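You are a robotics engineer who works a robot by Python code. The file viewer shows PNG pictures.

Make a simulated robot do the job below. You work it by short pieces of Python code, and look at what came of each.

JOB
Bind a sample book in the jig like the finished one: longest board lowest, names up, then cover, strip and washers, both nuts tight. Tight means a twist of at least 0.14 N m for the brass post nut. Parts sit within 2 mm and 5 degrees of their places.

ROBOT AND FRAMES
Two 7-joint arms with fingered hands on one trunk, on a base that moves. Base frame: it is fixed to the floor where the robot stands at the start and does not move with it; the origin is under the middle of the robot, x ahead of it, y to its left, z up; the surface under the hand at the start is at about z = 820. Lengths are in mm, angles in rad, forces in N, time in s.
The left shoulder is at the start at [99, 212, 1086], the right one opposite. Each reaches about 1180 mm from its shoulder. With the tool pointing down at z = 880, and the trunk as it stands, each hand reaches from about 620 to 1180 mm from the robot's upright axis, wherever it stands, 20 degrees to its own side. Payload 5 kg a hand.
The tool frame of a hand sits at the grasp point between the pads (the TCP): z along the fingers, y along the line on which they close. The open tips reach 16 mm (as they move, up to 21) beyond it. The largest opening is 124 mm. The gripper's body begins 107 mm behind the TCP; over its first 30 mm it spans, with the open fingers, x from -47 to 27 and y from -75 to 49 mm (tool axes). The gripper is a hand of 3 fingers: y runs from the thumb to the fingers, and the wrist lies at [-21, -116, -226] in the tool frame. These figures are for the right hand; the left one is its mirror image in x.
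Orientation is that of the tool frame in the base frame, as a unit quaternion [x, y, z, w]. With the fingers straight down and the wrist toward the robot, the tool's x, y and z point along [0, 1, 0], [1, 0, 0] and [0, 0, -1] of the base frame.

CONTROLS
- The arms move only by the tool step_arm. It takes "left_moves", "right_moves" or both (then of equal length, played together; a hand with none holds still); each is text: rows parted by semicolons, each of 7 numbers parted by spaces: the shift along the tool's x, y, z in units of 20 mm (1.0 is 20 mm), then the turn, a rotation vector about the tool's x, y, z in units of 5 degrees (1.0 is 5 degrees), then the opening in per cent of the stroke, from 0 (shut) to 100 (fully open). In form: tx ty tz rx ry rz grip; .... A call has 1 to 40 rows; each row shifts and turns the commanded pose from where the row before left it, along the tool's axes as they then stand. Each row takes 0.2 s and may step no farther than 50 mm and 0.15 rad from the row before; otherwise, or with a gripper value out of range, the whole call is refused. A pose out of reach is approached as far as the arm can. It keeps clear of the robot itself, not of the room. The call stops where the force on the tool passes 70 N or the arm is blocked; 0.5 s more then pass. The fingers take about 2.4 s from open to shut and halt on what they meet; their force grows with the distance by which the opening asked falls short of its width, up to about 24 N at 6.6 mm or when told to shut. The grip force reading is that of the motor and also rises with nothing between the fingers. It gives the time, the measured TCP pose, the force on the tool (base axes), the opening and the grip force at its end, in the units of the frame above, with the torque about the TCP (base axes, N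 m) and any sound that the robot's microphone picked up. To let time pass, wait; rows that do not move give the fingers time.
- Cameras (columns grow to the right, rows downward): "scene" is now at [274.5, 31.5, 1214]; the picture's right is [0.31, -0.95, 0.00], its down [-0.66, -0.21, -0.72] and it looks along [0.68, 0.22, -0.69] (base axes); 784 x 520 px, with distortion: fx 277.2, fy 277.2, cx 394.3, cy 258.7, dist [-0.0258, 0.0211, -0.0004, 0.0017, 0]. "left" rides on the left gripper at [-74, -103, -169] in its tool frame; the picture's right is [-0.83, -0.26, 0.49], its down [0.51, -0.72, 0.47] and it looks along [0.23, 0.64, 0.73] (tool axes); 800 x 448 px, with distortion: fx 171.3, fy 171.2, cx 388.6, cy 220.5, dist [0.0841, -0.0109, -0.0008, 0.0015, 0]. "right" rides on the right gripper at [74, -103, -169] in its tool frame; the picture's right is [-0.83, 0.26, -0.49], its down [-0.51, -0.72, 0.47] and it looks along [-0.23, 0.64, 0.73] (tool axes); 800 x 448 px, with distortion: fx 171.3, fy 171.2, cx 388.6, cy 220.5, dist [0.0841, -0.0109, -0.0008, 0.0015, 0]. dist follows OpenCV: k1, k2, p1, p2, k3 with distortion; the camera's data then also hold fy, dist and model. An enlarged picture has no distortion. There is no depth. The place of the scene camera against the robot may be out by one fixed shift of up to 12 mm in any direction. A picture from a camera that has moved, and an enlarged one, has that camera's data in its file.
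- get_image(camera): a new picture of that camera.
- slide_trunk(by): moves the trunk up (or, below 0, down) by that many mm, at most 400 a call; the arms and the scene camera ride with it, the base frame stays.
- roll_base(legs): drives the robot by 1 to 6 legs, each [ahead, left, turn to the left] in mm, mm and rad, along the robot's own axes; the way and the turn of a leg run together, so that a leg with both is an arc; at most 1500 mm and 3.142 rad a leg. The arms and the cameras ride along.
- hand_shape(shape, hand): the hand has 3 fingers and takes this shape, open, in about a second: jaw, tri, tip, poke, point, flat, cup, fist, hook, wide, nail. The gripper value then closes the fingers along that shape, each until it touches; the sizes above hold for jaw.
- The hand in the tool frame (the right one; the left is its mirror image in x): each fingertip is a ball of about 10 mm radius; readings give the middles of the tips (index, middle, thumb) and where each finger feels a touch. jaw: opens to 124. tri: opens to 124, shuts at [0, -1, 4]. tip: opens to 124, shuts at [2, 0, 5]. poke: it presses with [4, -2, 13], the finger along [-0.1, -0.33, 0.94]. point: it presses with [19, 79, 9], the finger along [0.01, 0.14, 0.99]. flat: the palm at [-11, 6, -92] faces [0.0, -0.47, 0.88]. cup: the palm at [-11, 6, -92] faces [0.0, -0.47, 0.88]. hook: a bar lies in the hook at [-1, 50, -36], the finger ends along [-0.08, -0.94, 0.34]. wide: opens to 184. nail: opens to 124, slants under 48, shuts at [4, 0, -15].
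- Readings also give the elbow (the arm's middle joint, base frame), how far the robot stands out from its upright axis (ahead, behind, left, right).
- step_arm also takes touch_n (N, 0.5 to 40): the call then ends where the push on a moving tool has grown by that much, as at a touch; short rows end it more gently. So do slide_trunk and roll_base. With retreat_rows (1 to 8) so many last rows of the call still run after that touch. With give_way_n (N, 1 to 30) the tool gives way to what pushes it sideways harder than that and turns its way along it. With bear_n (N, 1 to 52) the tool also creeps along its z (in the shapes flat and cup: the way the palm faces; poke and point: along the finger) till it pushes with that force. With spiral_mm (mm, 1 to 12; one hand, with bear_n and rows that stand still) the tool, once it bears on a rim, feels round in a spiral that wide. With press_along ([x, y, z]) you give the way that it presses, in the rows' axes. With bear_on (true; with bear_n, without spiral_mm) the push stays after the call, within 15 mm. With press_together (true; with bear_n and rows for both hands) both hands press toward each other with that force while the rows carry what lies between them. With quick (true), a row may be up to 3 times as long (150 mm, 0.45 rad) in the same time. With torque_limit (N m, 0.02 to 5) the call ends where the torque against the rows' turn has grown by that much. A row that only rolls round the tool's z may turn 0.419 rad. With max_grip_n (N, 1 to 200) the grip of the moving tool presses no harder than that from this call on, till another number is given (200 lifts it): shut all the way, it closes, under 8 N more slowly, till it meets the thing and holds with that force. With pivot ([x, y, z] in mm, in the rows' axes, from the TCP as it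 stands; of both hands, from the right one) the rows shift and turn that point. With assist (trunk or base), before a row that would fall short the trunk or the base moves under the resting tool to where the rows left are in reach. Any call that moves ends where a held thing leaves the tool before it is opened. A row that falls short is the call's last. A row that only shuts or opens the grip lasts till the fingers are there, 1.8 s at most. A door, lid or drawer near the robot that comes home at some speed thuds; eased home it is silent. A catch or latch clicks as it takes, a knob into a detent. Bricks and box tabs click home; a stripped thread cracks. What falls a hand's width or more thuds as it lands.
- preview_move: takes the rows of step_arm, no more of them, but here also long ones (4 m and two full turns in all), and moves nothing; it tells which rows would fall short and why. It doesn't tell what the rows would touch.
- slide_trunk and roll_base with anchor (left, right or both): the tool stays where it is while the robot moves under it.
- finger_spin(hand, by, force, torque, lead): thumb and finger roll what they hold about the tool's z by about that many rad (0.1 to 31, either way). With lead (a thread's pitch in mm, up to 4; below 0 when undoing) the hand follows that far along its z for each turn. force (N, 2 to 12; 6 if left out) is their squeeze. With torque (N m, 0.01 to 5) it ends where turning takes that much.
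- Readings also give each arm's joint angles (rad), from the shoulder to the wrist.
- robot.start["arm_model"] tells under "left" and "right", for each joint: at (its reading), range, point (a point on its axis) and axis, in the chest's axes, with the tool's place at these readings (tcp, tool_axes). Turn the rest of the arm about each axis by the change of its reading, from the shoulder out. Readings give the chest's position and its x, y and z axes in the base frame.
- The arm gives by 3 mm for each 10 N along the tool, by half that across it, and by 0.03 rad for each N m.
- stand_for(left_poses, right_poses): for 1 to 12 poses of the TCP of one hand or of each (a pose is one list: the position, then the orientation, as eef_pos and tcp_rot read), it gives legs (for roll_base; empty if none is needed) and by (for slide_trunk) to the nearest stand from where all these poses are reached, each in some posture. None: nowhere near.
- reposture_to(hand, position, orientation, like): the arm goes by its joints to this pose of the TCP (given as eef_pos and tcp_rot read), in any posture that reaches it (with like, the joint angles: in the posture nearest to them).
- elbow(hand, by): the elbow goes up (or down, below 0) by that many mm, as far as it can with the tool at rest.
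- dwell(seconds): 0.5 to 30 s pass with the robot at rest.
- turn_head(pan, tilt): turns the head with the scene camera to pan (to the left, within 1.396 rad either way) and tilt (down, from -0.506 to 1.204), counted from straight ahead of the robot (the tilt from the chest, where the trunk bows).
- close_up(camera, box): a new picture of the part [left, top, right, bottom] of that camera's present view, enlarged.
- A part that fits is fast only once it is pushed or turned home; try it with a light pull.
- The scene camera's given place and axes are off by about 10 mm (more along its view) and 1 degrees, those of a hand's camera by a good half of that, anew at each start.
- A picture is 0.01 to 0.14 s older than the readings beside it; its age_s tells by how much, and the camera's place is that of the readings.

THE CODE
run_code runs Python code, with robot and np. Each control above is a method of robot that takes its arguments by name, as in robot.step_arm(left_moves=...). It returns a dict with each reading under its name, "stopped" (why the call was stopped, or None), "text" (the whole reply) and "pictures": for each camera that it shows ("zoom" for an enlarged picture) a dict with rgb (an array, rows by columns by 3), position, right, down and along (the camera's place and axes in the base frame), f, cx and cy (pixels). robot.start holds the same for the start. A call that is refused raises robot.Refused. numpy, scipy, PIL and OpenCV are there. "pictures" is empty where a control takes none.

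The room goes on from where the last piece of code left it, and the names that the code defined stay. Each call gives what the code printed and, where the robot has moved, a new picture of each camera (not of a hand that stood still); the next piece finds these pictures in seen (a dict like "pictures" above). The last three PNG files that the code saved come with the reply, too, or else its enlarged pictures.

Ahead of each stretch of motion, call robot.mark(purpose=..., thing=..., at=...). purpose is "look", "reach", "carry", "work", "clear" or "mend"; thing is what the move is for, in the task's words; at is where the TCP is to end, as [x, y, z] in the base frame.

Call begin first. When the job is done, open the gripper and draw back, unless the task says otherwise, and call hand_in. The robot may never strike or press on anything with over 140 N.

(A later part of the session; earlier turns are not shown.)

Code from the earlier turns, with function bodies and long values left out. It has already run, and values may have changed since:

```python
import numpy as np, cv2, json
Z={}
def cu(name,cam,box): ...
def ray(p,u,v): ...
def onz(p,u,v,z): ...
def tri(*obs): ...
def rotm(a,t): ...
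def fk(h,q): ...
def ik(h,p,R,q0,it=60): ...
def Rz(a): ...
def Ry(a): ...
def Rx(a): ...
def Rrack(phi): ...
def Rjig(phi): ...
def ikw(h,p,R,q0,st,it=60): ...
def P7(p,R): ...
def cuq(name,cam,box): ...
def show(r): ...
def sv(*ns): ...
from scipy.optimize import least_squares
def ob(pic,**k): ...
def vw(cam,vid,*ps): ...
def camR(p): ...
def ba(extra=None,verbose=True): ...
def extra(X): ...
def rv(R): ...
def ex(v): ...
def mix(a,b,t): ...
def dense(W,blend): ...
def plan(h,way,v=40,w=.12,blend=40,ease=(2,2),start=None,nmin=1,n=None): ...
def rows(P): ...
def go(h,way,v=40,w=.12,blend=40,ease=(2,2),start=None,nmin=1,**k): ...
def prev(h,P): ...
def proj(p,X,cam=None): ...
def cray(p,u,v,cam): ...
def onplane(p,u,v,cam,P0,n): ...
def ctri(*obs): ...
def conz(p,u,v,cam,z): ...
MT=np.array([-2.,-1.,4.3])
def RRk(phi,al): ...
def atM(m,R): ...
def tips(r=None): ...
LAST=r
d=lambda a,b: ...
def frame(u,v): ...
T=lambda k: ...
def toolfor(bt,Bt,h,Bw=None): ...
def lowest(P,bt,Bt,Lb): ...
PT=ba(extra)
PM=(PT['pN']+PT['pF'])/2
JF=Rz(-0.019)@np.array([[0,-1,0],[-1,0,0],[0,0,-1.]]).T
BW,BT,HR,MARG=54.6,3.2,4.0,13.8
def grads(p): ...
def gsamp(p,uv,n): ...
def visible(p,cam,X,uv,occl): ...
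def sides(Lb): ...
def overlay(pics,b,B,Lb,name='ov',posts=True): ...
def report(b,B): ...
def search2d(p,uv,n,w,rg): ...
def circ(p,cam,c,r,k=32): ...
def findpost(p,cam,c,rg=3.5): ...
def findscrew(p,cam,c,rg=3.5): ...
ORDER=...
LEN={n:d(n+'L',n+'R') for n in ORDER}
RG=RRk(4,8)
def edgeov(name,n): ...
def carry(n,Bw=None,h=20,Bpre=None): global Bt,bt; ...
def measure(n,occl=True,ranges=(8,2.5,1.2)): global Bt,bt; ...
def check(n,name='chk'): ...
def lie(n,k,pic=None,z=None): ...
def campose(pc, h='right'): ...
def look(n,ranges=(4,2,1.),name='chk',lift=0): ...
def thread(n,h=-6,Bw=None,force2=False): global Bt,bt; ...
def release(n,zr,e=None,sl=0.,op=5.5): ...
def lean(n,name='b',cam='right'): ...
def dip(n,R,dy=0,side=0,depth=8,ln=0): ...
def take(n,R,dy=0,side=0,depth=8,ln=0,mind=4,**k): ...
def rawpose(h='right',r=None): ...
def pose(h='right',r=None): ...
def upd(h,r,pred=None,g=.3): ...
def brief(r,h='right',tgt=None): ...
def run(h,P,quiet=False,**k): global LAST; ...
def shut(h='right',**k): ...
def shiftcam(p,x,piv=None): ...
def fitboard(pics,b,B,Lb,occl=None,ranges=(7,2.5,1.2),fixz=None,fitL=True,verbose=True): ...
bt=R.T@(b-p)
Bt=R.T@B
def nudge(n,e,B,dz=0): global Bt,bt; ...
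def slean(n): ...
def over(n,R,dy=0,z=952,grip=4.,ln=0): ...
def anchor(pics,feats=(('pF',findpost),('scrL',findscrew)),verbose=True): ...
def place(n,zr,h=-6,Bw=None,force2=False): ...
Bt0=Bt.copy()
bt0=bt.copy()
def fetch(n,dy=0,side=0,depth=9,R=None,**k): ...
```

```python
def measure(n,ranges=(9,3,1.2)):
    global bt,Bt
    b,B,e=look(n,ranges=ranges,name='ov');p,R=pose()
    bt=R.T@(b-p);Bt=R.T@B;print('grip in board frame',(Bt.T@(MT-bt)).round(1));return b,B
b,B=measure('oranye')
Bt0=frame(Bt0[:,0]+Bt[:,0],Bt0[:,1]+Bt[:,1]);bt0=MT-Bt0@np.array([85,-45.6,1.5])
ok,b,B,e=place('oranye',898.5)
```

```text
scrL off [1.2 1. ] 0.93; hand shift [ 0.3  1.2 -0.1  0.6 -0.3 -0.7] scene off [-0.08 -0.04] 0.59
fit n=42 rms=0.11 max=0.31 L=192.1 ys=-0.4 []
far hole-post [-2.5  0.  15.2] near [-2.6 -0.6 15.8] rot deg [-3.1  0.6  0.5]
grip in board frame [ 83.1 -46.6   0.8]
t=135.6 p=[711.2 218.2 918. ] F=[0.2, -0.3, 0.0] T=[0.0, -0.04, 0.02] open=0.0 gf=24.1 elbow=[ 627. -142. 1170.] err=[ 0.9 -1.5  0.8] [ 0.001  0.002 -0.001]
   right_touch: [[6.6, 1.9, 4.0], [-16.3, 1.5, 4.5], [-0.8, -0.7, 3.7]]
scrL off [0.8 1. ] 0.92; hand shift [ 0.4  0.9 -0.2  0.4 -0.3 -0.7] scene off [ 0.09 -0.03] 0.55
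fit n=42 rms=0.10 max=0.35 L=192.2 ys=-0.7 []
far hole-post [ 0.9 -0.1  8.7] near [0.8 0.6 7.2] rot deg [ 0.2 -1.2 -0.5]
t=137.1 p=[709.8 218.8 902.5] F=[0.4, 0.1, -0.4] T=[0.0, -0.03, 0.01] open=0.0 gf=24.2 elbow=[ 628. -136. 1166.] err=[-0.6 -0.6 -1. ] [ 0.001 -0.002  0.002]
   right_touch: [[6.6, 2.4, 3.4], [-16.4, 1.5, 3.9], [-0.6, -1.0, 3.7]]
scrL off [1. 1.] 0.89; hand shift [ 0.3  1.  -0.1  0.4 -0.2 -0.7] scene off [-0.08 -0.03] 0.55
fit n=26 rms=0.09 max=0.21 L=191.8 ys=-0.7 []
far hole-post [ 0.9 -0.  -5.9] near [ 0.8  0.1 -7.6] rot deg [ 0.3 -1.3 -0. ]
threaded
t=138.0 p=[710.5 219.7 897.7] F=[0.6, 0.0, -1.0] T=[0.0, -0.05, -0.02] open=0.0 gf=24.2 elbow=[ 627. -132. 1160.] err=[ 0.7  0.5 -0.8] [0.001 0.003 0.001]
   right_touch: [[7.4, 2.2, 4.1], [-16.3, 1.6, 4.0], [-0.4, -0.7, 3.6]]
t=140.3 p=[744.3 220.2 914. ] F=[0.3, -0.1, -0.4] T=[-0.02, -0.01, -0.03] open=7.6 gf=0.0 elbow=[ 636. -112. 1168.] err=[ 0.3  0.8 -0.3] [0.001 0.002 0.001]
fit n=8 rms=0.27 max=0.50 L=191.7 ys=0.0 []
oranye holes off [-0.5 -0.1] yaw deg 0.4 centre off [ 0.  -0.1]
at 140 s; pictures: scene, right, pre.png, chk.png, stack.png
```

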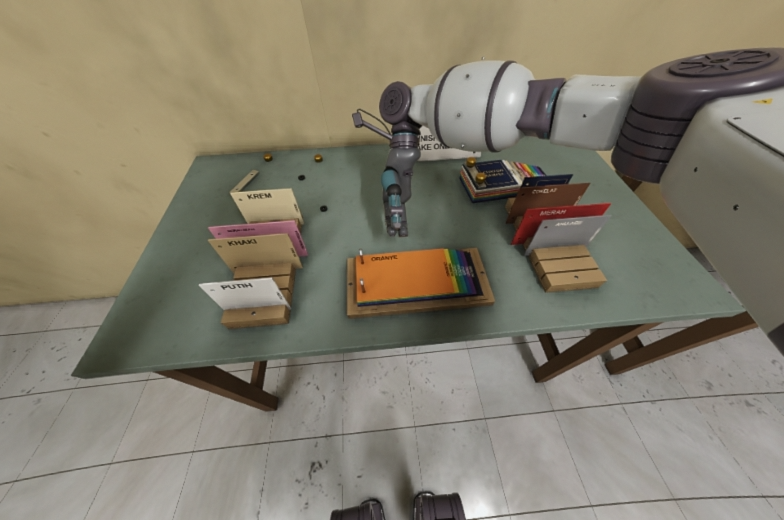

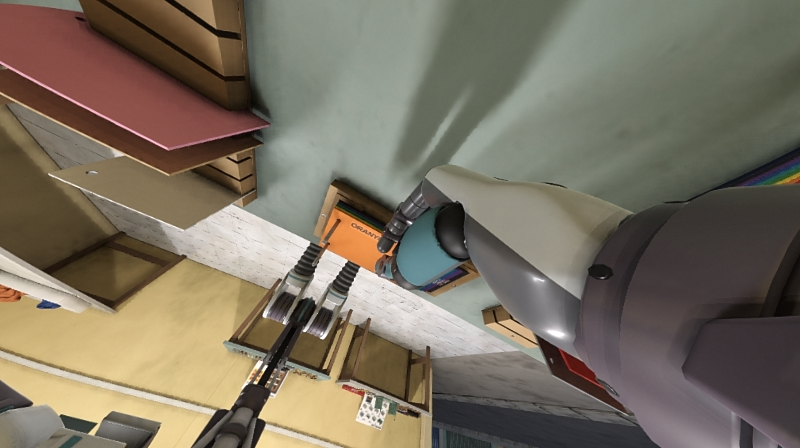

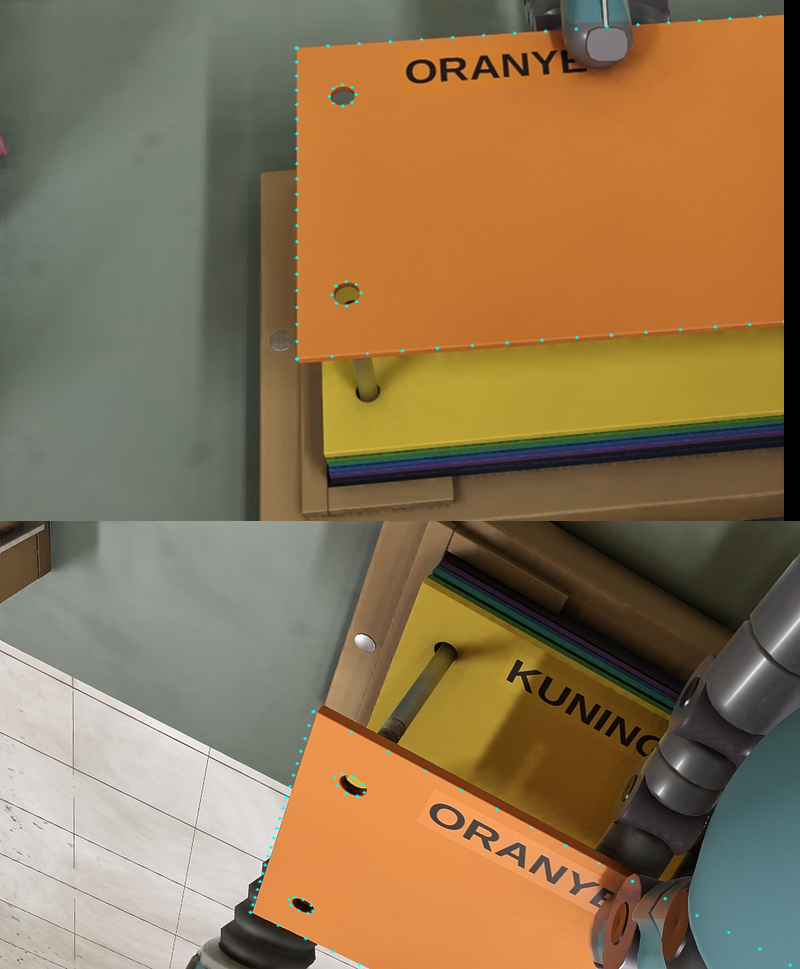

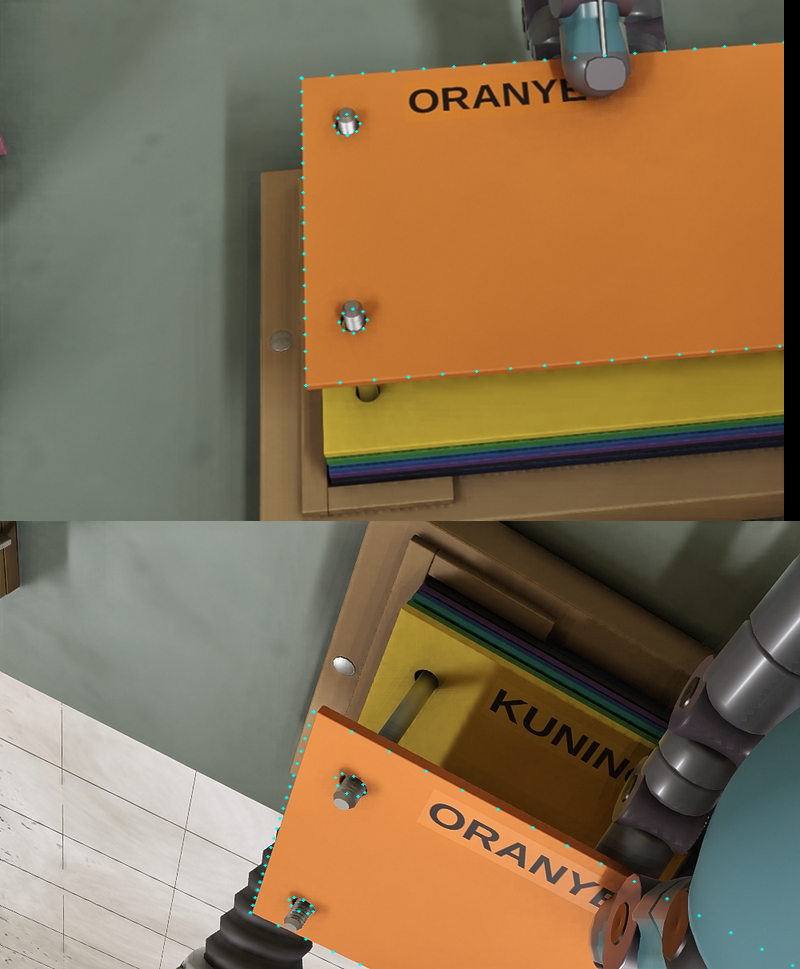

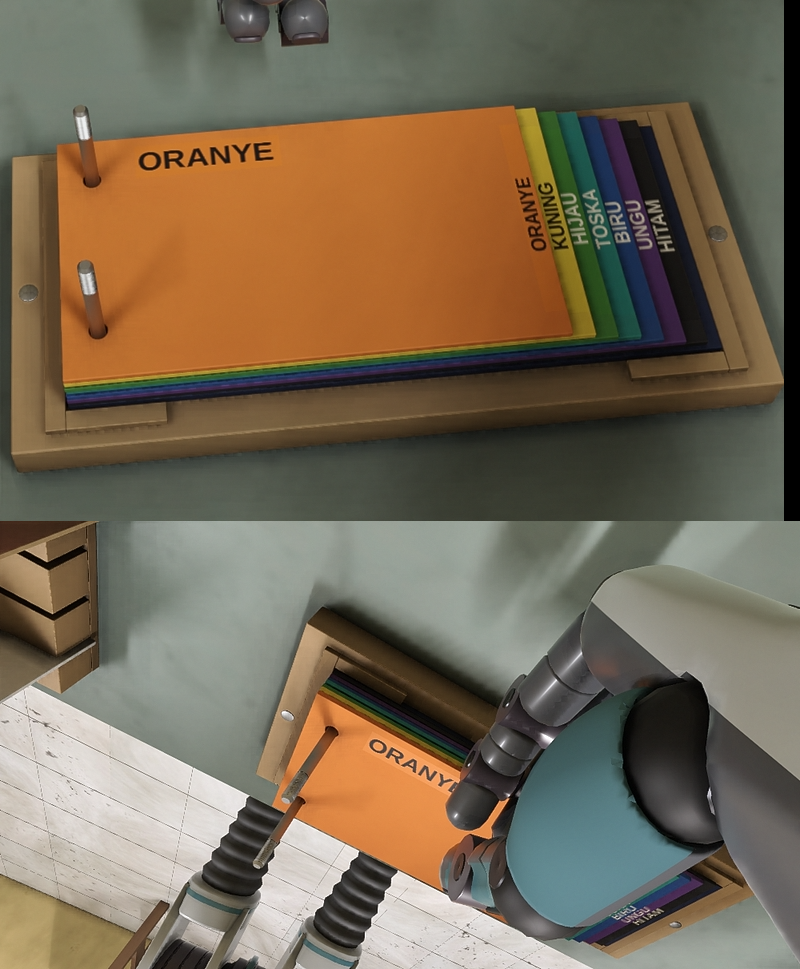

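```python
_toolfor=toolfor
def toolfor(bt,Bt,h,Bw=None):
    Rt=(JF if Bw is None else Bw)@Bt.T;return PM+[0,0,h]-Rt@bt,Rt
def thread(n,h=-6,Bw=None,force2=False):
    global bt,Bt
    Bw=JF if Bw is None else Bw
    off=np.zeros(3);off[:2]=-(Bw[:,2]*BT*.75)[:2]+[.25,0]   # aim with the hole's lower rim
    p,R=pose();e=p+R@bt-PM-off;ya=rv(R@Bt@Bw.T)
    if force2 or np.linalg.norm(e[:2])>1.3 or np.linalg.norm(ya)>.02:
        p1,R1=toolfor(bt,Bt,8,Bw);go('right',[(p1+off+[0,0,2],R1),(p1+off,R1)],v=4.5,w=.04,blend=0,ease=(1,1))
        b,B,_=look(n,name='pre');p,R=pose();bt=R.T@(b-p);Bt=R.T@B
        ya=rv(B@Bw.T);R1=Rz(-ya[2])@R;p1=PM+[0,0,6.5]-R1@bt
    else: p1,R1=toolfor(bt,Bt,10,Bw)
    p2=PM+[0,0,h]-R1@bt
    r=go('right',[(p1+off,R1),(p2+off*[1,.7,1],R1)],v=3.5,blend=0,ease=(1,1))
    b,B,e=look(n,ranges=(7,3,1.5,1),lift=2);ok=(e[:,2]<min(h+4,1.2)).all() and (np.linalg.norm(e[:,:2],axis=1)<2.2).all();print('threaded' if ok else 'NOT threaded');return ok,b,B,e
fetch('merah',side=-1)
```

```text
lean merah 0.25 1.58
t=144.2 p=[ 737.1 -139.7  958.9] F=[-0.4, -0.7, -0.2] T=[0.01, 0.0, -0.01] open=5.9 gf=0.1 elbow=[ 225. -412. 1222.] err=[-1.3 -0.1  2.4] [-0.004 -0.001  0.005]
lean merah -2.5 1.57
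t=145.9 p=[ 739.3 -139.   932.7] F=[0.7, 0.0, -0.3] T=[0.01, 0.0, 0.01] open=5.9 gf=0.0 elbow=[ 230. -410. 1218.] err=[0.1 0.6 0.7] [ 0.001 -0.003 -0.001]
tips [[7.6, 11.4, 4.6], [-15.3, 12.9, 4.9], [0.6, -14.7, 2.5]] [array([ 751.3, -131.9,  929.8]), array([ 752.4, -154.8,  928.1]), array([ 725. , -138.2,  927.7])]
depths [6.7 8.4 8.7]
t=147.2 p=[ 739.2 -139.1  932.7] F=[-0.4, 0.5, -0.5] T=[0.0, 0.01, -0.01] open=0.1 gf=23.7 elbow=[ 230. -410. 1218.] err=[0.  0.3 0.5] [-0.002 -0.002 -0.001]
   right_mean force: [0.11, 0.08, 0.13]
   right_touch: [[8.0, -0.3, 3.2], [-15.2, 1.5, 2.9], [0.0, -3.8, 4.0]]
rows 26 lowest edge 968 gu 77.2 depth 8.6
t=152.8 p=[710.8 226.5 928.7] F=[-0.3, -0.4, -0.5] T=[0.02, 0.0, -0.01] open=0.0 gf=23.9 elbow=[ 633. -132. 1180.] err=[ 1.   0.8 -0.2] [ 0.003 -0.002 -0.002]
   right_touch: [[6.9, 0.1, 4.1], [-15.5, 1.7, 2.6], [-0.6, -2.4, 3.1]]
tips [[6.8, 7.3, 4.0], [-15.1, 8.4, 3.2], [-0.1, -9.9, 2.8]] [array([707.6, 233. , 921.1]), array([706.6, 211.1, 920.1]), array([706.2, 226.2, 938.4])]
scrL off [1.2 1.1] 0.91; hand shift [ 0.3  1.3 -0.1  0.7 -0.3 -0.7] scene off [-0.08 -0.2 ] 0.62
fit n=42 rms=0.12 max=0.31 L=182.4 ys=-0.4 []
far hole-post [ 1.4 -0.9 22.4] near [ 1.3  0.  22.1] rot deg [ 1.  -0.3 -0.8]
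grip in board frame [ 75.9 -45.9   2.6]
at 153 s; pictures: scene, right, ln.png, ov.png
```

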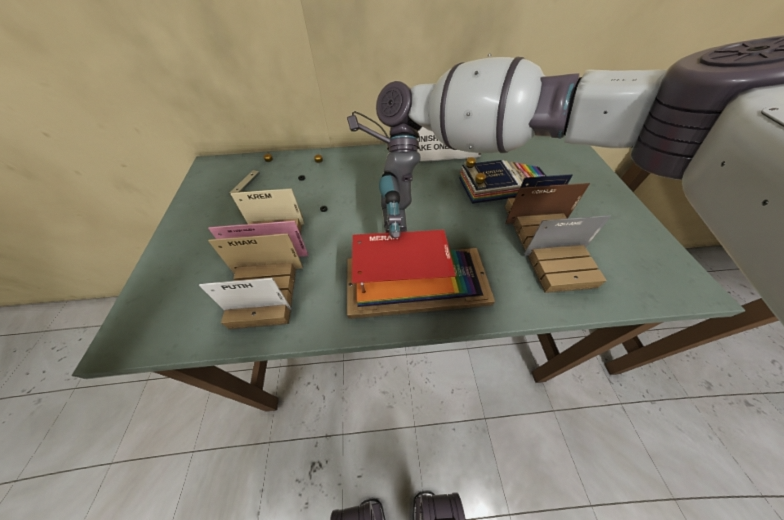

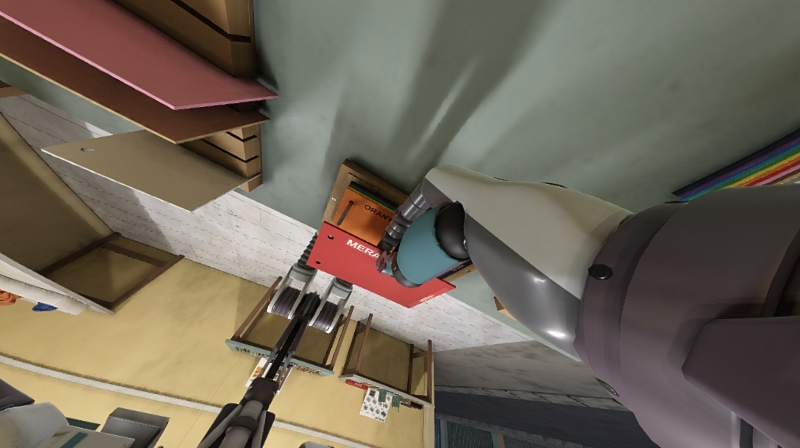

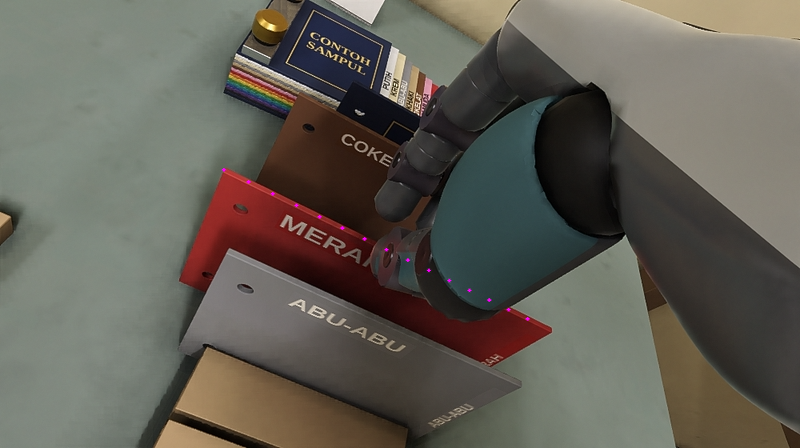

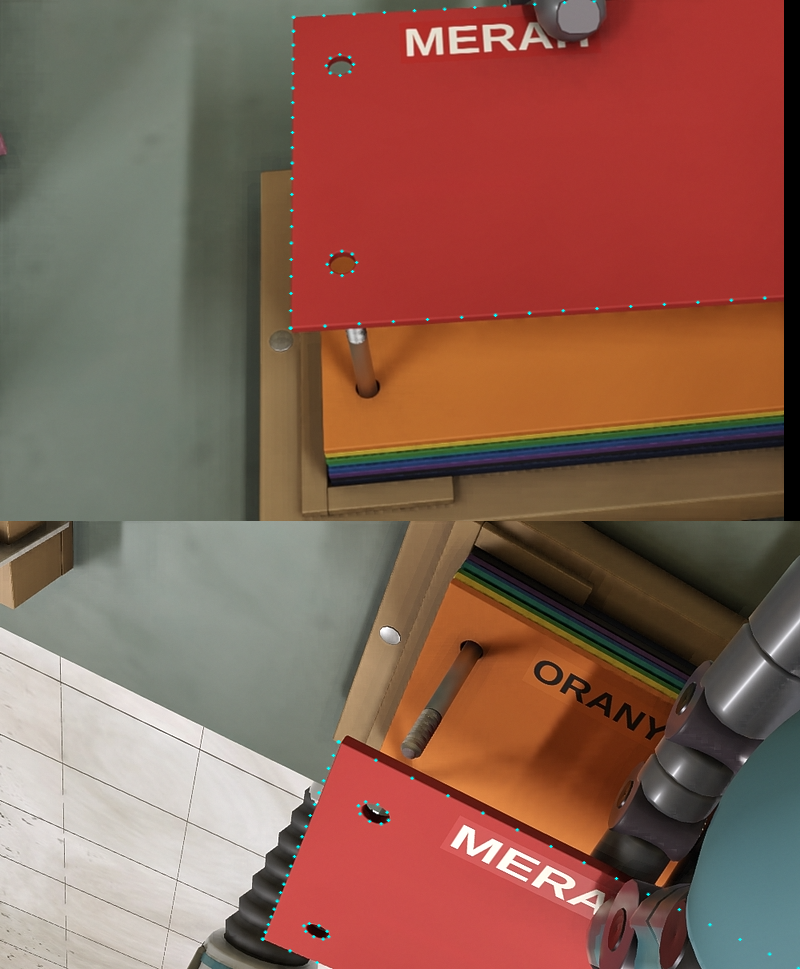

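```python
ok,b,B,e=place('merah',902,h=-7.5,force2=True)
```

```text
t=153.9 p=[710.8 228.2 917.2] F=[-1.2, 0.1, -1.5] T=[-0.01, -0.03, -0.03] open=0.0 gf=24.0 elbow=[ 632. -125. 1175.] err=[0.8 1.2 1.5] [ 0.005  0.004 -0.001]
   right_touch: [[7.8, -0.1, 3.8], [-14.7, 1.3, 3.8], [0.2, -1.9, 3.9]]
scrL off [ 0.3 -1.1] 0.89; hand shift [-0.6 -0.2  0.6  0.4  0.7  0.7] scene off [-0.08 -0.03] 0.55
fit n=42 rms=0.12 max=0.48 L=182.4 ys=-0.3 []
far hole-post [ 1.  -0.8  9.3] near [ 0.9 -0.7  9.3] rot deg [ 0.2  0.1 -0.1]
t=155.6 p=[709.2 227.4 899.7] F=[2.2, -0.1, 1.9] T=[0.07, 0.0, 0.01] open=0.0 gf=24.1 elbow=[ 635. -122. 1164.] err=[-0.4 -0.7  0.3] [-0.001 -0.003 -0.   ]
   right_touch: [[8.4, -0.8, 2.7], [-17.6, 2.6, 2.8], [-0.5, -3.1, 4.4]]
scrL off [1.  0.1] 0.87; hand shift [-0.1  0.7  0.2  0.6  0.2 -0.2] scene off [-0.08 -0.03] 0.53
fit n=26 rms=0.17 max=0.58 L=182.4 ys=-0.3 []
far hole-post [-0.1  0.1 -0.3] near [-0.1  0.5  3.2] rot deg [ 5.6  2.8 -0.4]
NOT threaded
at 156 s; pictures: scene, right, pre.png, chk.png
```

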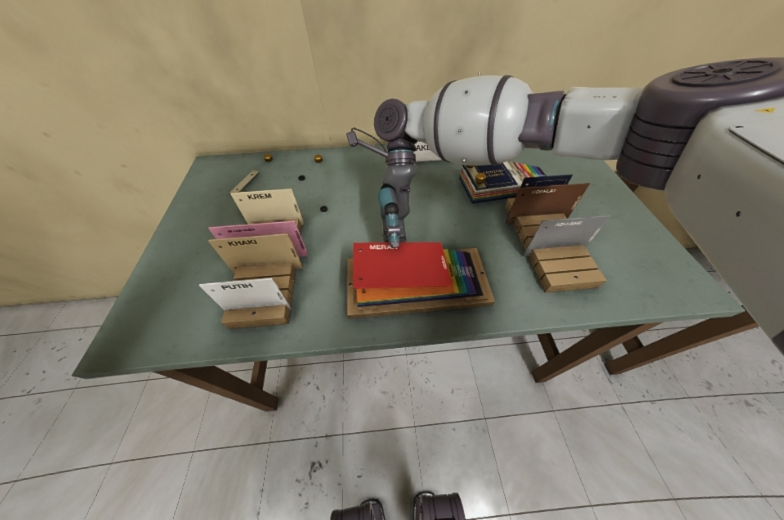

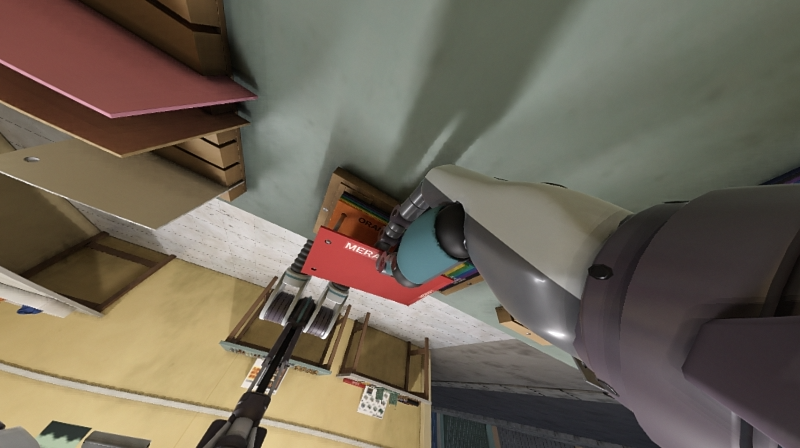

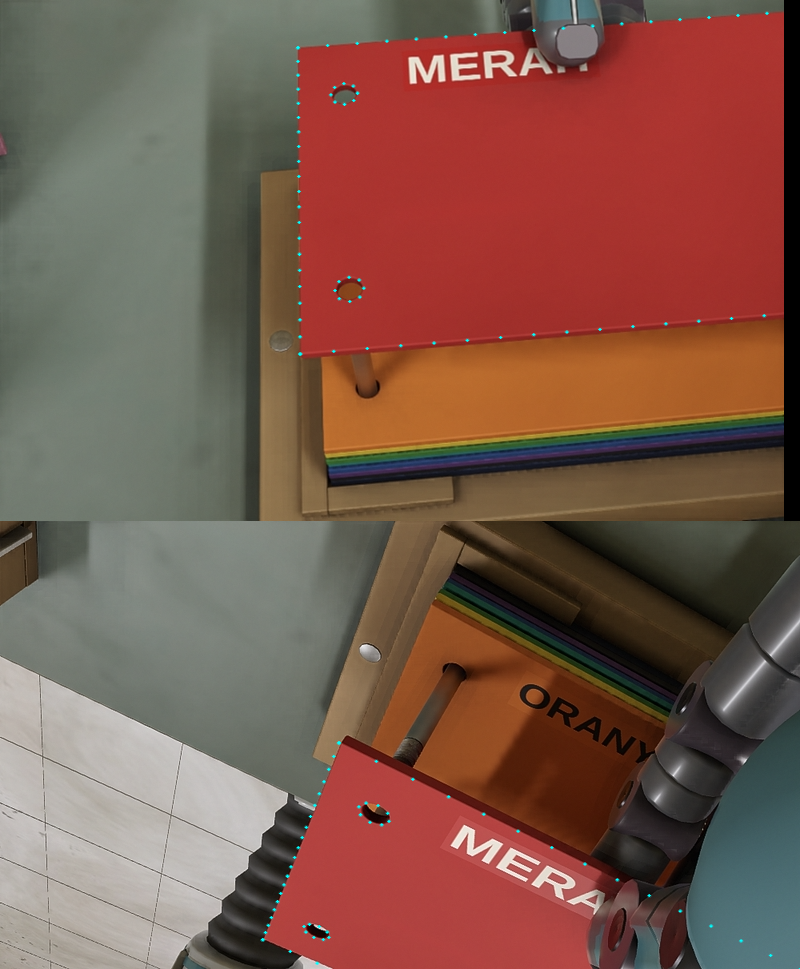

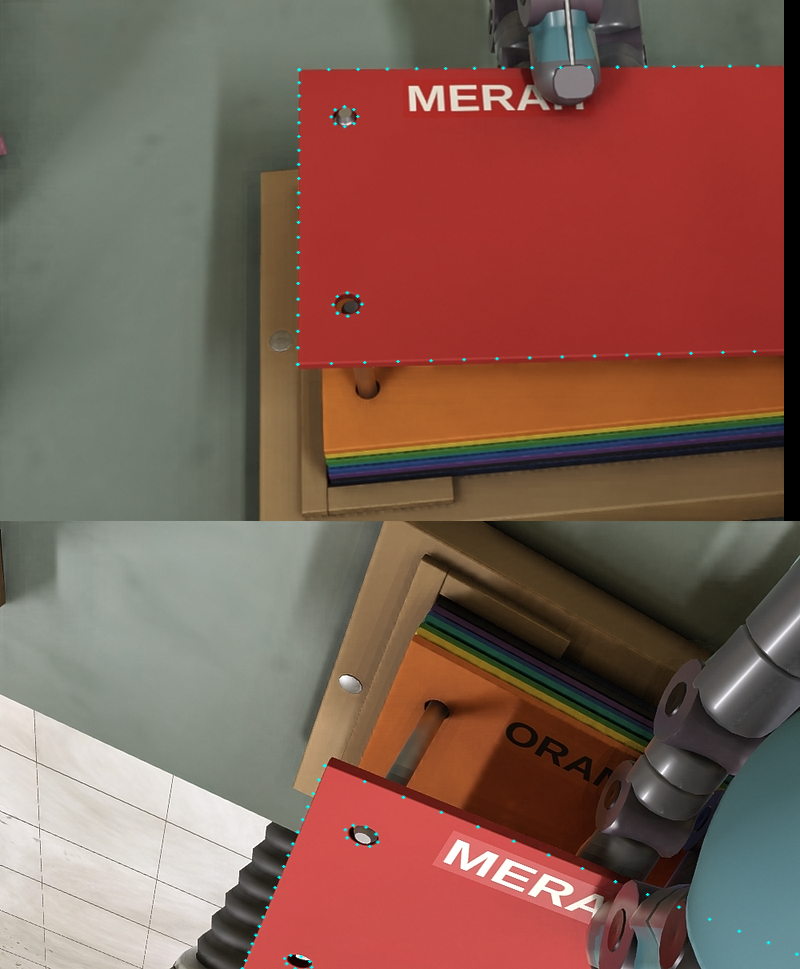

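```python
p,R=pose();bt=R.T@(b-p);Bt=R.T@B
ok,b,B,e=nudge('merah',e+[-.3,.45,0],B)
if ok: release('merah',902,e)
```

```text
t=156.2 p=[709.6 227.1 899.4] F=[0.2, 0.2, -0.9] T=[0.02, 0.01, -0.02] open=0.0 gf=24.3 elbow=[ 635. -119. 1164.] err=[-0.7 -0.  -0.1] [-0.002 -0.005  0.002]
   right_touch: [[9.0, 0.3, 2.9], [-17.7, 1.6, 2.8], [0.8, -1.6, 4.0]]
scrL off [ 0.1 -0.2] 0.87; hand shift [-0.1 -0.   0.1  0.1  0.1  0.1] scene off [-0.08 -0.2 ] 0.54
fit n=26 rms=0.09 max=0.37 L=182.6 ys=-0.7 []
far hole-post [-0.1  0.2 -7.3] near [-0.2  0.4 -6.5] rot deg [ 1.6  0.7 -0.1]
threaded
t=158.5 p=[743.9 225.7 916.1] F=[0.4, -0.2, 0.1] T=[-0.02, -0.01, 0.04] open=6.0 gf=0.2 elbow=[ 644. -100. 1173.] err=[-0.2 -1.4  0.6] [-0.002 -0.004  0.001]
fit n=8 rms=0.38 max=0.76 L=182.4 ys=0.0 [('ss0', 0.8), ('ss0', 0.8)]
merah holes off [-2.2 -0.7] yaw deg 0.36 centre off [-1.7 -0.7]
at 158 s; pictures: scene, right, chk.png, stack.png
```

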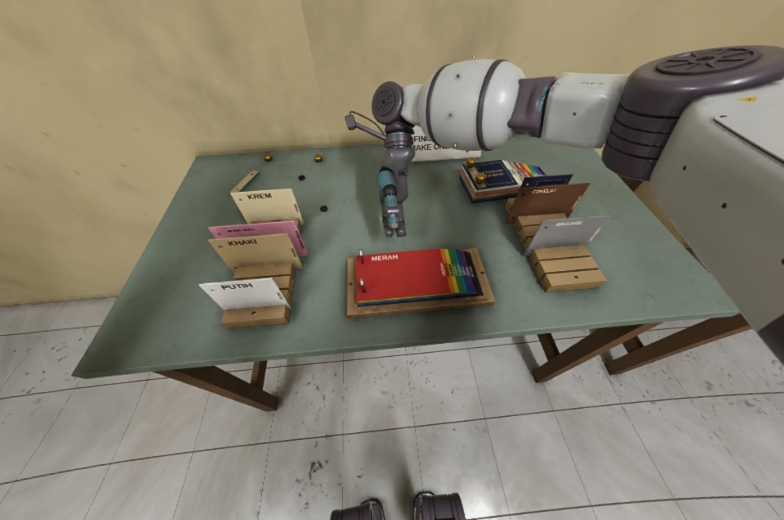

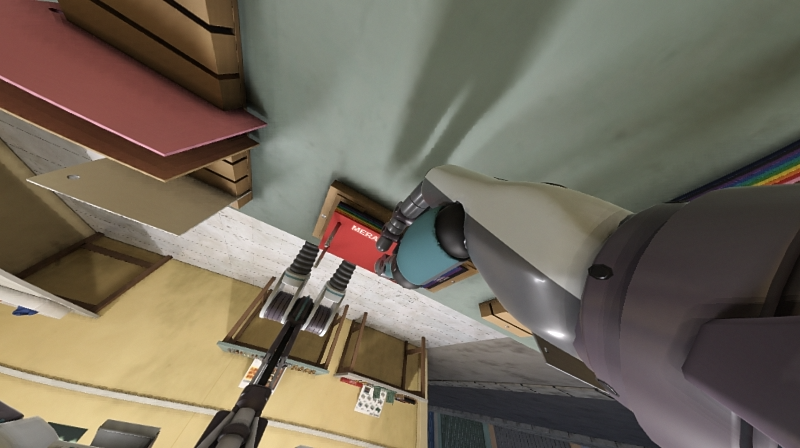

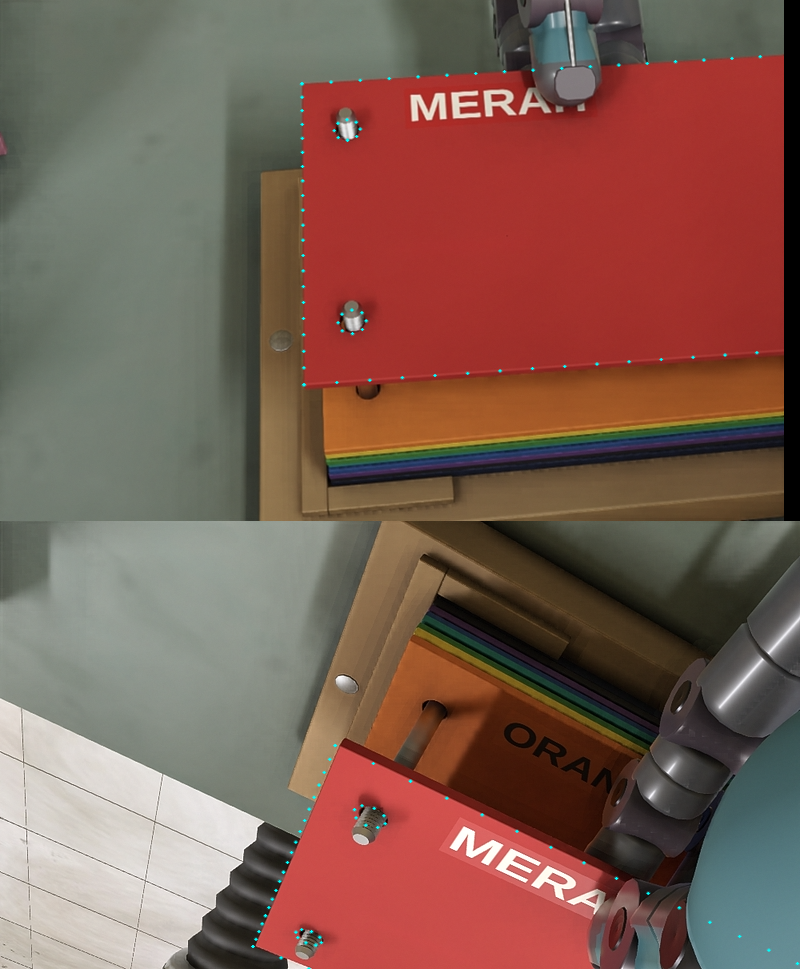

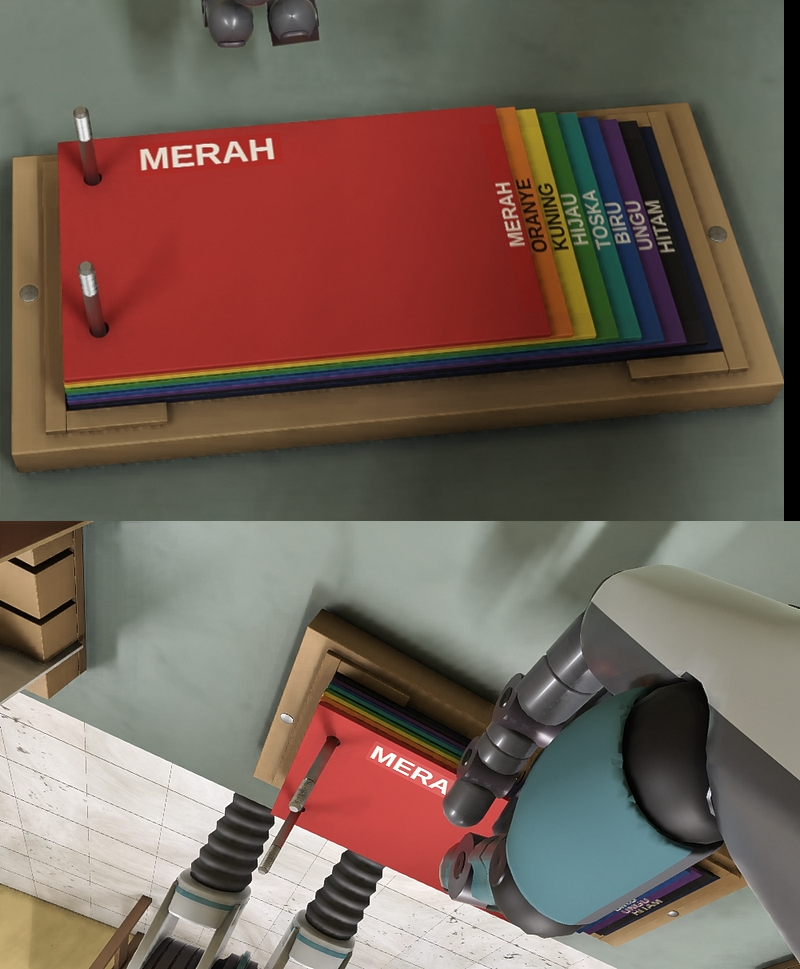

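```python
def lie2(n,verbose=False,ov=False):
    k=ORDER.index(n);pics=[(Z['st_'+n],'scene'),(Z['sr_'+n],'right')]
    p=pics[1][0];F=[];piv=campose(p)[0]
    for kk,fn in(('pF',findpost),('pN',findpost),('scrL',findscrew)):
        u,d_,g=fn(p,'right',PT[kk],4.);F.append((PT[kk],u))
    s=least_squares(lambda x:np.r_[np.concatenate([(proj(shiftcam(p,x,piv),X,'right')[0]-u)/1. for X,u in F]),x[:3]/1.3,x[3:]/4.],np.zeros(6),loss='cauchy')
    pics[1]=(shiftcam(p,s.x,piv),'right')
    z=845.6+k*3.05
    b,B,Lb=fitboard(pics,np.r_[PM[:2],z],JF,LEN[n],ranges=(2.2,1.2,.8),verbose=verbose);c=b+B[:,0]*(LEN[n]/2-MARG);c0=PM+JF[:,0]*(LEN[n]/2-MARG)
    print(n,'z %.1f'%c[2],'holes off',(b-PM)[:2].round(1),'rot',np.degrees(rv(B@JF.T)).round(2),'centre off',(c-c0)[:2].round(1))
    if ov: overlay(pics,b,B,Lb,'lie')
for n in ORDER[1:8]: lie2(n,ov=n=='merah')
cuq('c','scene',[345,240,400,312]);sv('c')
```

```text
ungu z 849.6 holes off [ 0.3 -0.1] rot [-0.14 -0.18  0.32] centre off [ 0.9 -0.1]
biru z 851.6 holes off [ 1. -0.] rot [-0.24  0.48  0.45] centre off [ 1.8 -0. ]
toska z 855.2 holes off [1.2 0.1] rot [-0.1  -0.02  0.41] centre off [1.9 0.1]
hijau z 857.4 holes off [ 0.7 -0. ] rot [-0.17 -0.39  0.49] centre off [ 1.4 -0. ]
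kuning z 861.3 holes off [1.2 0.1] rot [-0.31 -0.18  0.04] centre off [1.3 0.1]
oranye z 864.1 holes off [ 0.8 -0. ] rot [-0.21  0.    0.21] centre off [ 1. -0.]
merah z 866.8 holes off [-0.1 -0.6] rot [-0.13  0.07  0.28] centre off [ 0.3 -0.6]
at 158 s; pictures: lie.png, c.png
```

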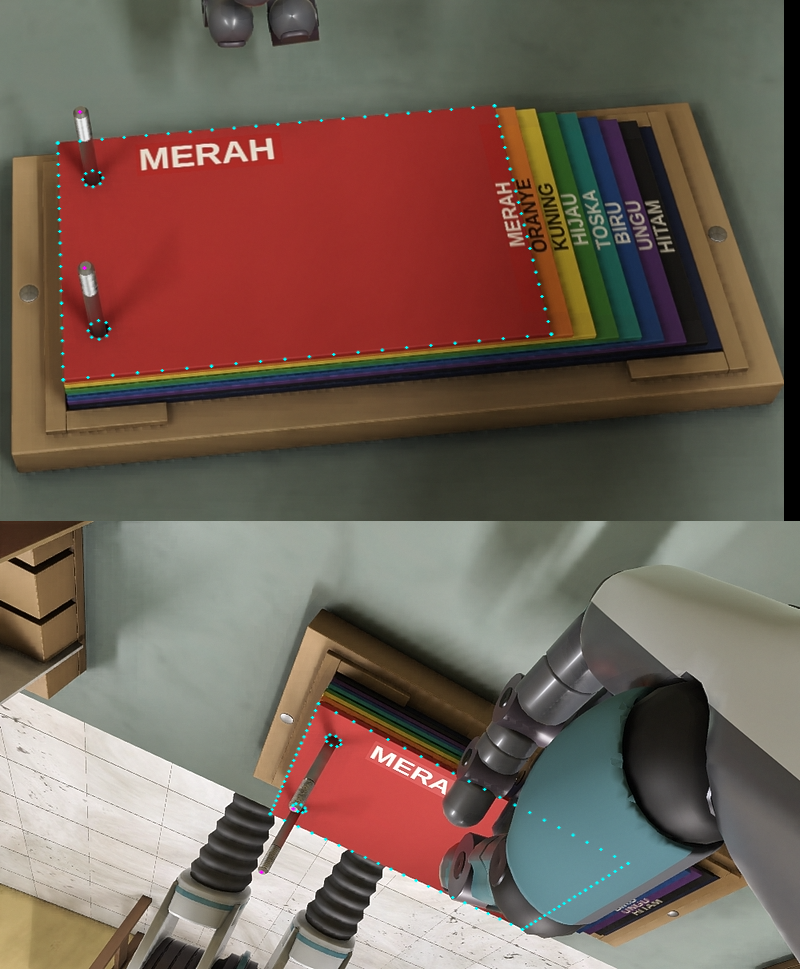

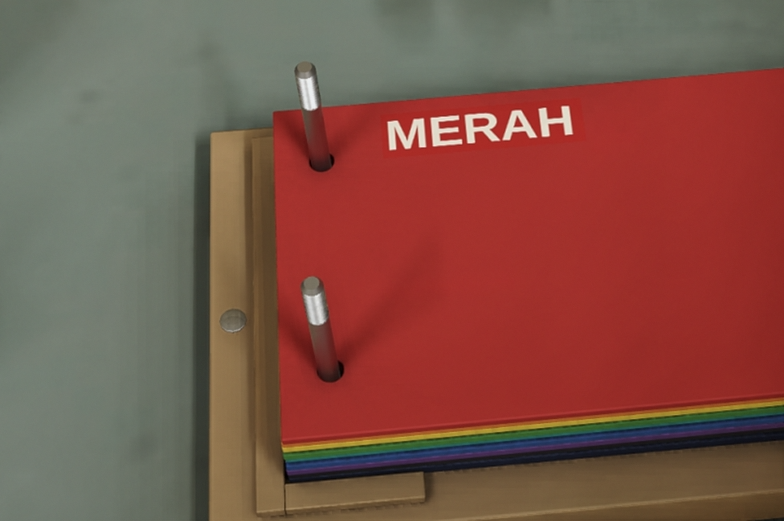

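```python
BT=3.0
def tiltF(deg): return Rz(.002)@Rz(-.019)@Rx(-np.radians(deg))@Rz(.019)@JF
def thread(n,h=-6,Bw=None,force2=False):
    global bt,Bt
    Bw=JF if Bw is None else Bw
    off=np.zeros(3);off[:2]=-(Bw[:,2]*BT*.75)[:2]+[.45,-.2]   # aim with the hole's lower rim
    p,R=pose();e=p+R@bt-PM-off;ya=rv(R@Bt@Bw.T)
    if force2 or np.linalg.norm(e[:2])>1.3 or np.linalg.norm(ya)>.02:
        p1,R1=toolfor(bt,Bt,8,Bw);go('right',[(p1+off+[0,0,2],R1),(p1+off,R1)],v=4.5,w=.04,blend=0,ease=(1,1))
        b,B,_=look(n,name='pre');p,R=pose();bt=R.T@(b-p);Bt=R.T@B
        ya=rv(B@Bw.T);R1=Rz(-ya[2])@R;p1=PM+[0,0,6.5]-R1@bt
    else: p1,R1=toolfor(bt,Bt,10,Bw)
    p2=PM+[0,0,h]-R1@bt
    r=go('right',[(p1+off,R1),(p2+off*[1,.7,1],R1)],v=3.5,blend=0,ease=(1,1))
    b,B,e=look(n,ranges=(7,3,1.5,1),lift=2);ok=(e[:,2]<min(h+4,1.2)).all() and (np.linalg.norm(e[:,:2],axis=1)<2.2).all();print('threaded' if ok else 'NOT threaded');return ok,b,B,e
def lie(n,k,**kw): lie2(n,ov=True)
fetch('pink',dy=-4,side=-1,Bw=tiltF(1.5),h=16)
```

```text
lean pink 0.25 1.59
t=162.4 p=[767.  511.6 955.8] F=[-0.2, 0.1, 0.3] T=[0.0, 0.02, 0.0] open=5.2 gf=0.1 elbow=[ 662.   76. 1342.] err=[ 0.1 -1.5 -0.7] [-0.003  0.002  0.002]
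lean pink -1.25 1.59
t=164.2 p=[769.  514.8 932. ] F=[0.3, 0.0, 0.1] T=[0.03, 0.0, -0.03] open=5.2 gf=0.0 elbow=[ 666.   83. 1326.] err=[ 1.4  1.7 -0. ] [-0.003  0.002  0.002]
tips [[9.6, 12.0, 5.6], [-15.6, 11.8, 4.3], [0.5, -13.6, 3.7]] [array([780.9, 523.2, 928.8]), array([780. , 498. , 928.3]), array([755.1, 514.8, 926.5])]
depths [ 7.7  8.2 10. ]
t=165.1 p=[768.7 514.8 931.6] F=[-1.6, 0.1, 0.3] T=[0.03, 0.02, -0.07] open=0.1 gf=23.9 elbow=[ 666.   83. 1326.] err=[ 0.7  1.2 -0.4] [-0.002  0.001  0.001]
   right_mean force: [-0.4, 0.26, 0.32]
   right_touch: [[8.9, 1.0, 4.3], [-15.0, 1.1, 3.0], [0.0, -2.0, 4.9]]
rows 26 lowest edge 967 gu 76.2 depth 9.1
t=170.6 p=[710.9 225.2 925.6] F=[-0.2, 0.1, -1.4] T=[0.0, -0.01, 0.0] open=0.1 gf=24.2 elbow=[ 632. -131. 1170.] err=[ 1.4 -1.5 -1.3] [-0.     0.002  0.001]
   right_touch: [[7.6, 1.8, 3.1], [-16.3, 1.3, 2.7], [-0.5, -2.6, 3.4]]
tips [[8.1, 7.4, 5.4], [-16.7, 7.4, 4.2], [-1.0, -10.3, 3.0]] [array([706.1, 234.5, 918.3]), array([705.2, 209.7, 919.1]), array([705.7, 225.9, 936.4])]
scrL off [ 2.8 -0.5] 0.92; hand shift [-0.7  1.8  1.1  1.9  0.9  0.1] scene off [-0.09 -0.04] 0.62
fit n=42 rms=0.14 max=0.48 L=173.3 ys=-0.5 []
far hole-post [-0.7 -0.5 17.7] near [-0.8 -1.1 16.6] rot deg [-0.2 -0.9  0.5]
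grip in board frame [ 76.1 -46.2   2. ]
at 171 s; pictures: scene, right, ln.png, ov.png
```

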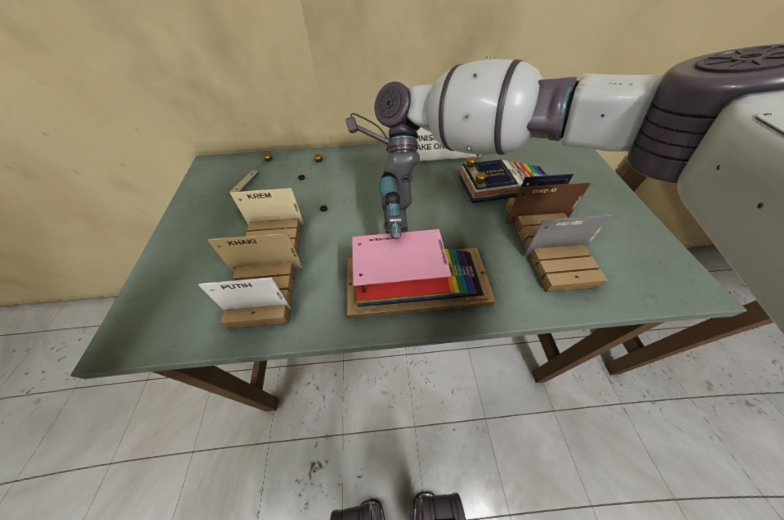

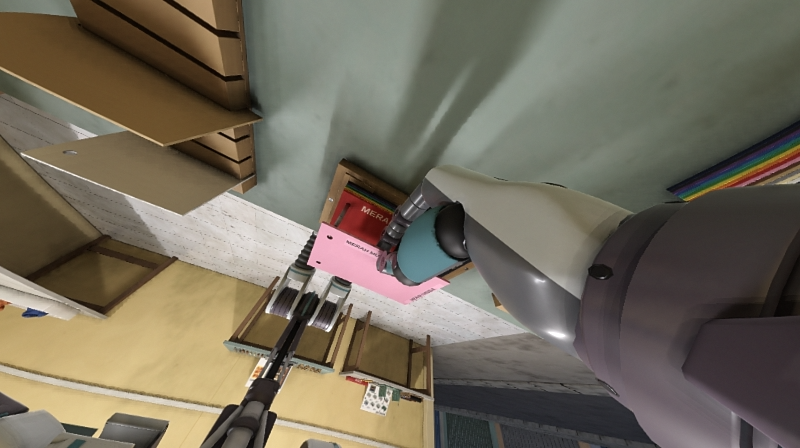

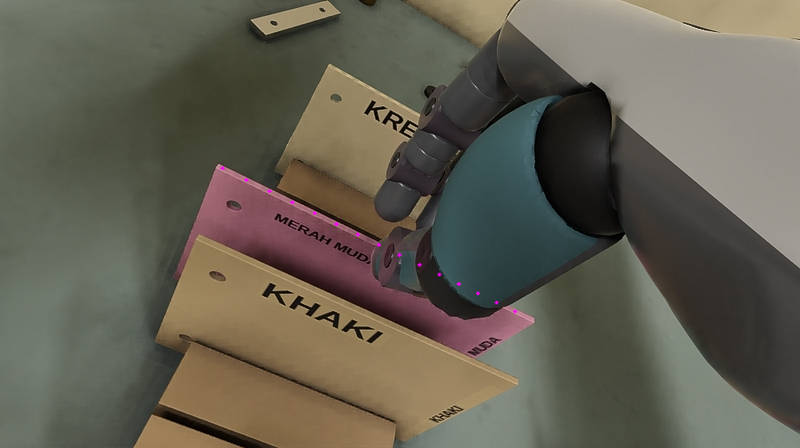

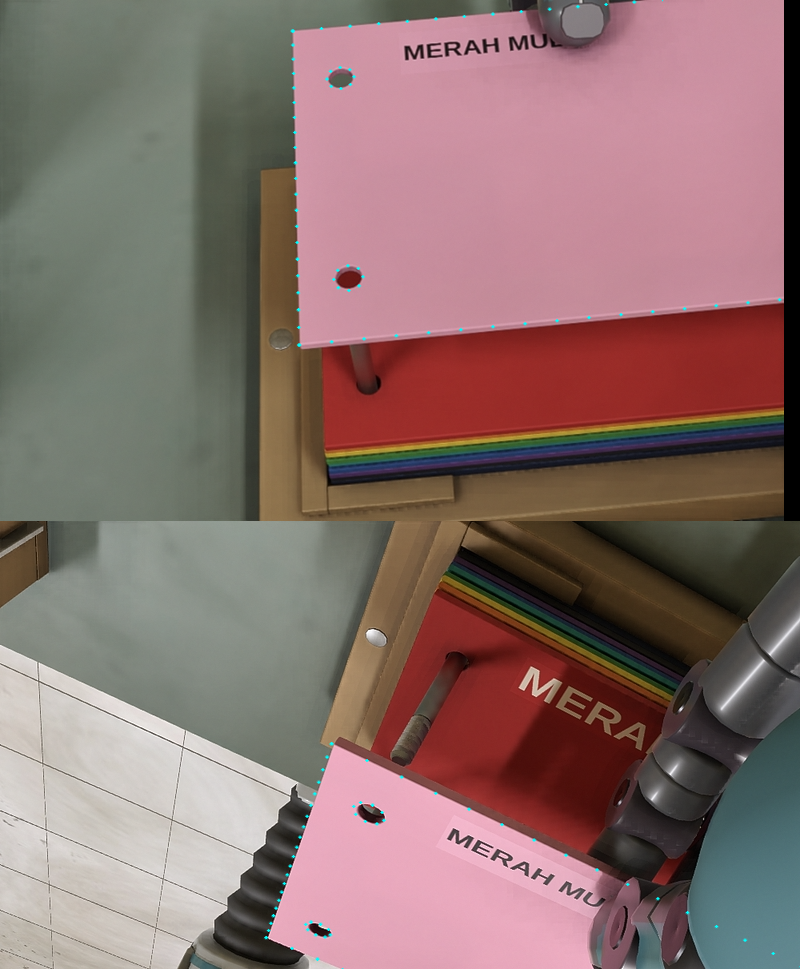

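```python
ok,b,B,e=place('pink',905,h=-6.5,Bw=tiltF(1.5),force2=True)
```

```text
t=171.7 p=[710.6 226.1 918.1] F=[-0.3, -0.4, 0.1] T=[0.03, 0.02, 0.0] open=0.1 gf=24.5 elbow=[ 633. -128. 1171.] err=[-0.  -0.5 -0.2] [ 0.003 -0.002  0.004]
   right_touch: [[7.9, 1.6, 4.4], [-15.4, 1.5, 2.9], [-0.6, -2.1, 4.0]]
scrL off [0.2 0.9] 0.9; hand shift [ 0.4  0.4 -0.4 -0.1 -0.5 -0.6] scene off [ 0.09 -0.03] 0.55
fit n=42 rms=0.12 max=0.40 L=173.3 ys=-0.3 []
far hole-post [-0.5 -0.2  7.6] near [-0.6 -0.3  7.4] rot deg [-1.6 -0.1  0.2]
t=173.2 p=[711.3 226.1 902.7] F=[-0.4, 0.4, -0.2] T=[0.0, 0.0, 0.02] open=0.1 gf=24.1 elbow=[ 632. -120. 1164.] err=[-0.2 -0.4 -1.5] [ 0.001 -0.002 -0.002]
   right_touch: [[7.9, -0.4, 4.1], [-16.0, 2.2, 3.3], [-0.6, -2.1, 4.4]]
scrL off [ 1.6 -0.2] 0.86; hand shift [-0.3  1.   0.6  1.   0.4 -0.1] scene off [-0.25 -0.03] 0.55
fit n=24 rms=0.04 max=0.13 L=173.5 ys=-0.8 []
far hole-post [ 0.2  0.6 -3.3] near [ 0.1  0.5 -4.7] rot deg [ 1.3 -1.1  0.1]
threaded
t=175.4 p=[745.3 227.4 919.5] F=[0.3, 0.2, 0.2] T=[-0.01, -0.01, 0.01] open=7.5 gf=0.1 elbow=[ 642. -101. 1172.] err=[-0.2  1.  -0.2] [0.001 0.001 0.001]
pink z 869.7 holes off [0.5 0.4] rot [-0.29 -0.2   0.3 ] centre off [0.9 0.3]
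at 175 s; pictures: scene, right, pre.png, chk.png, stack.png
```

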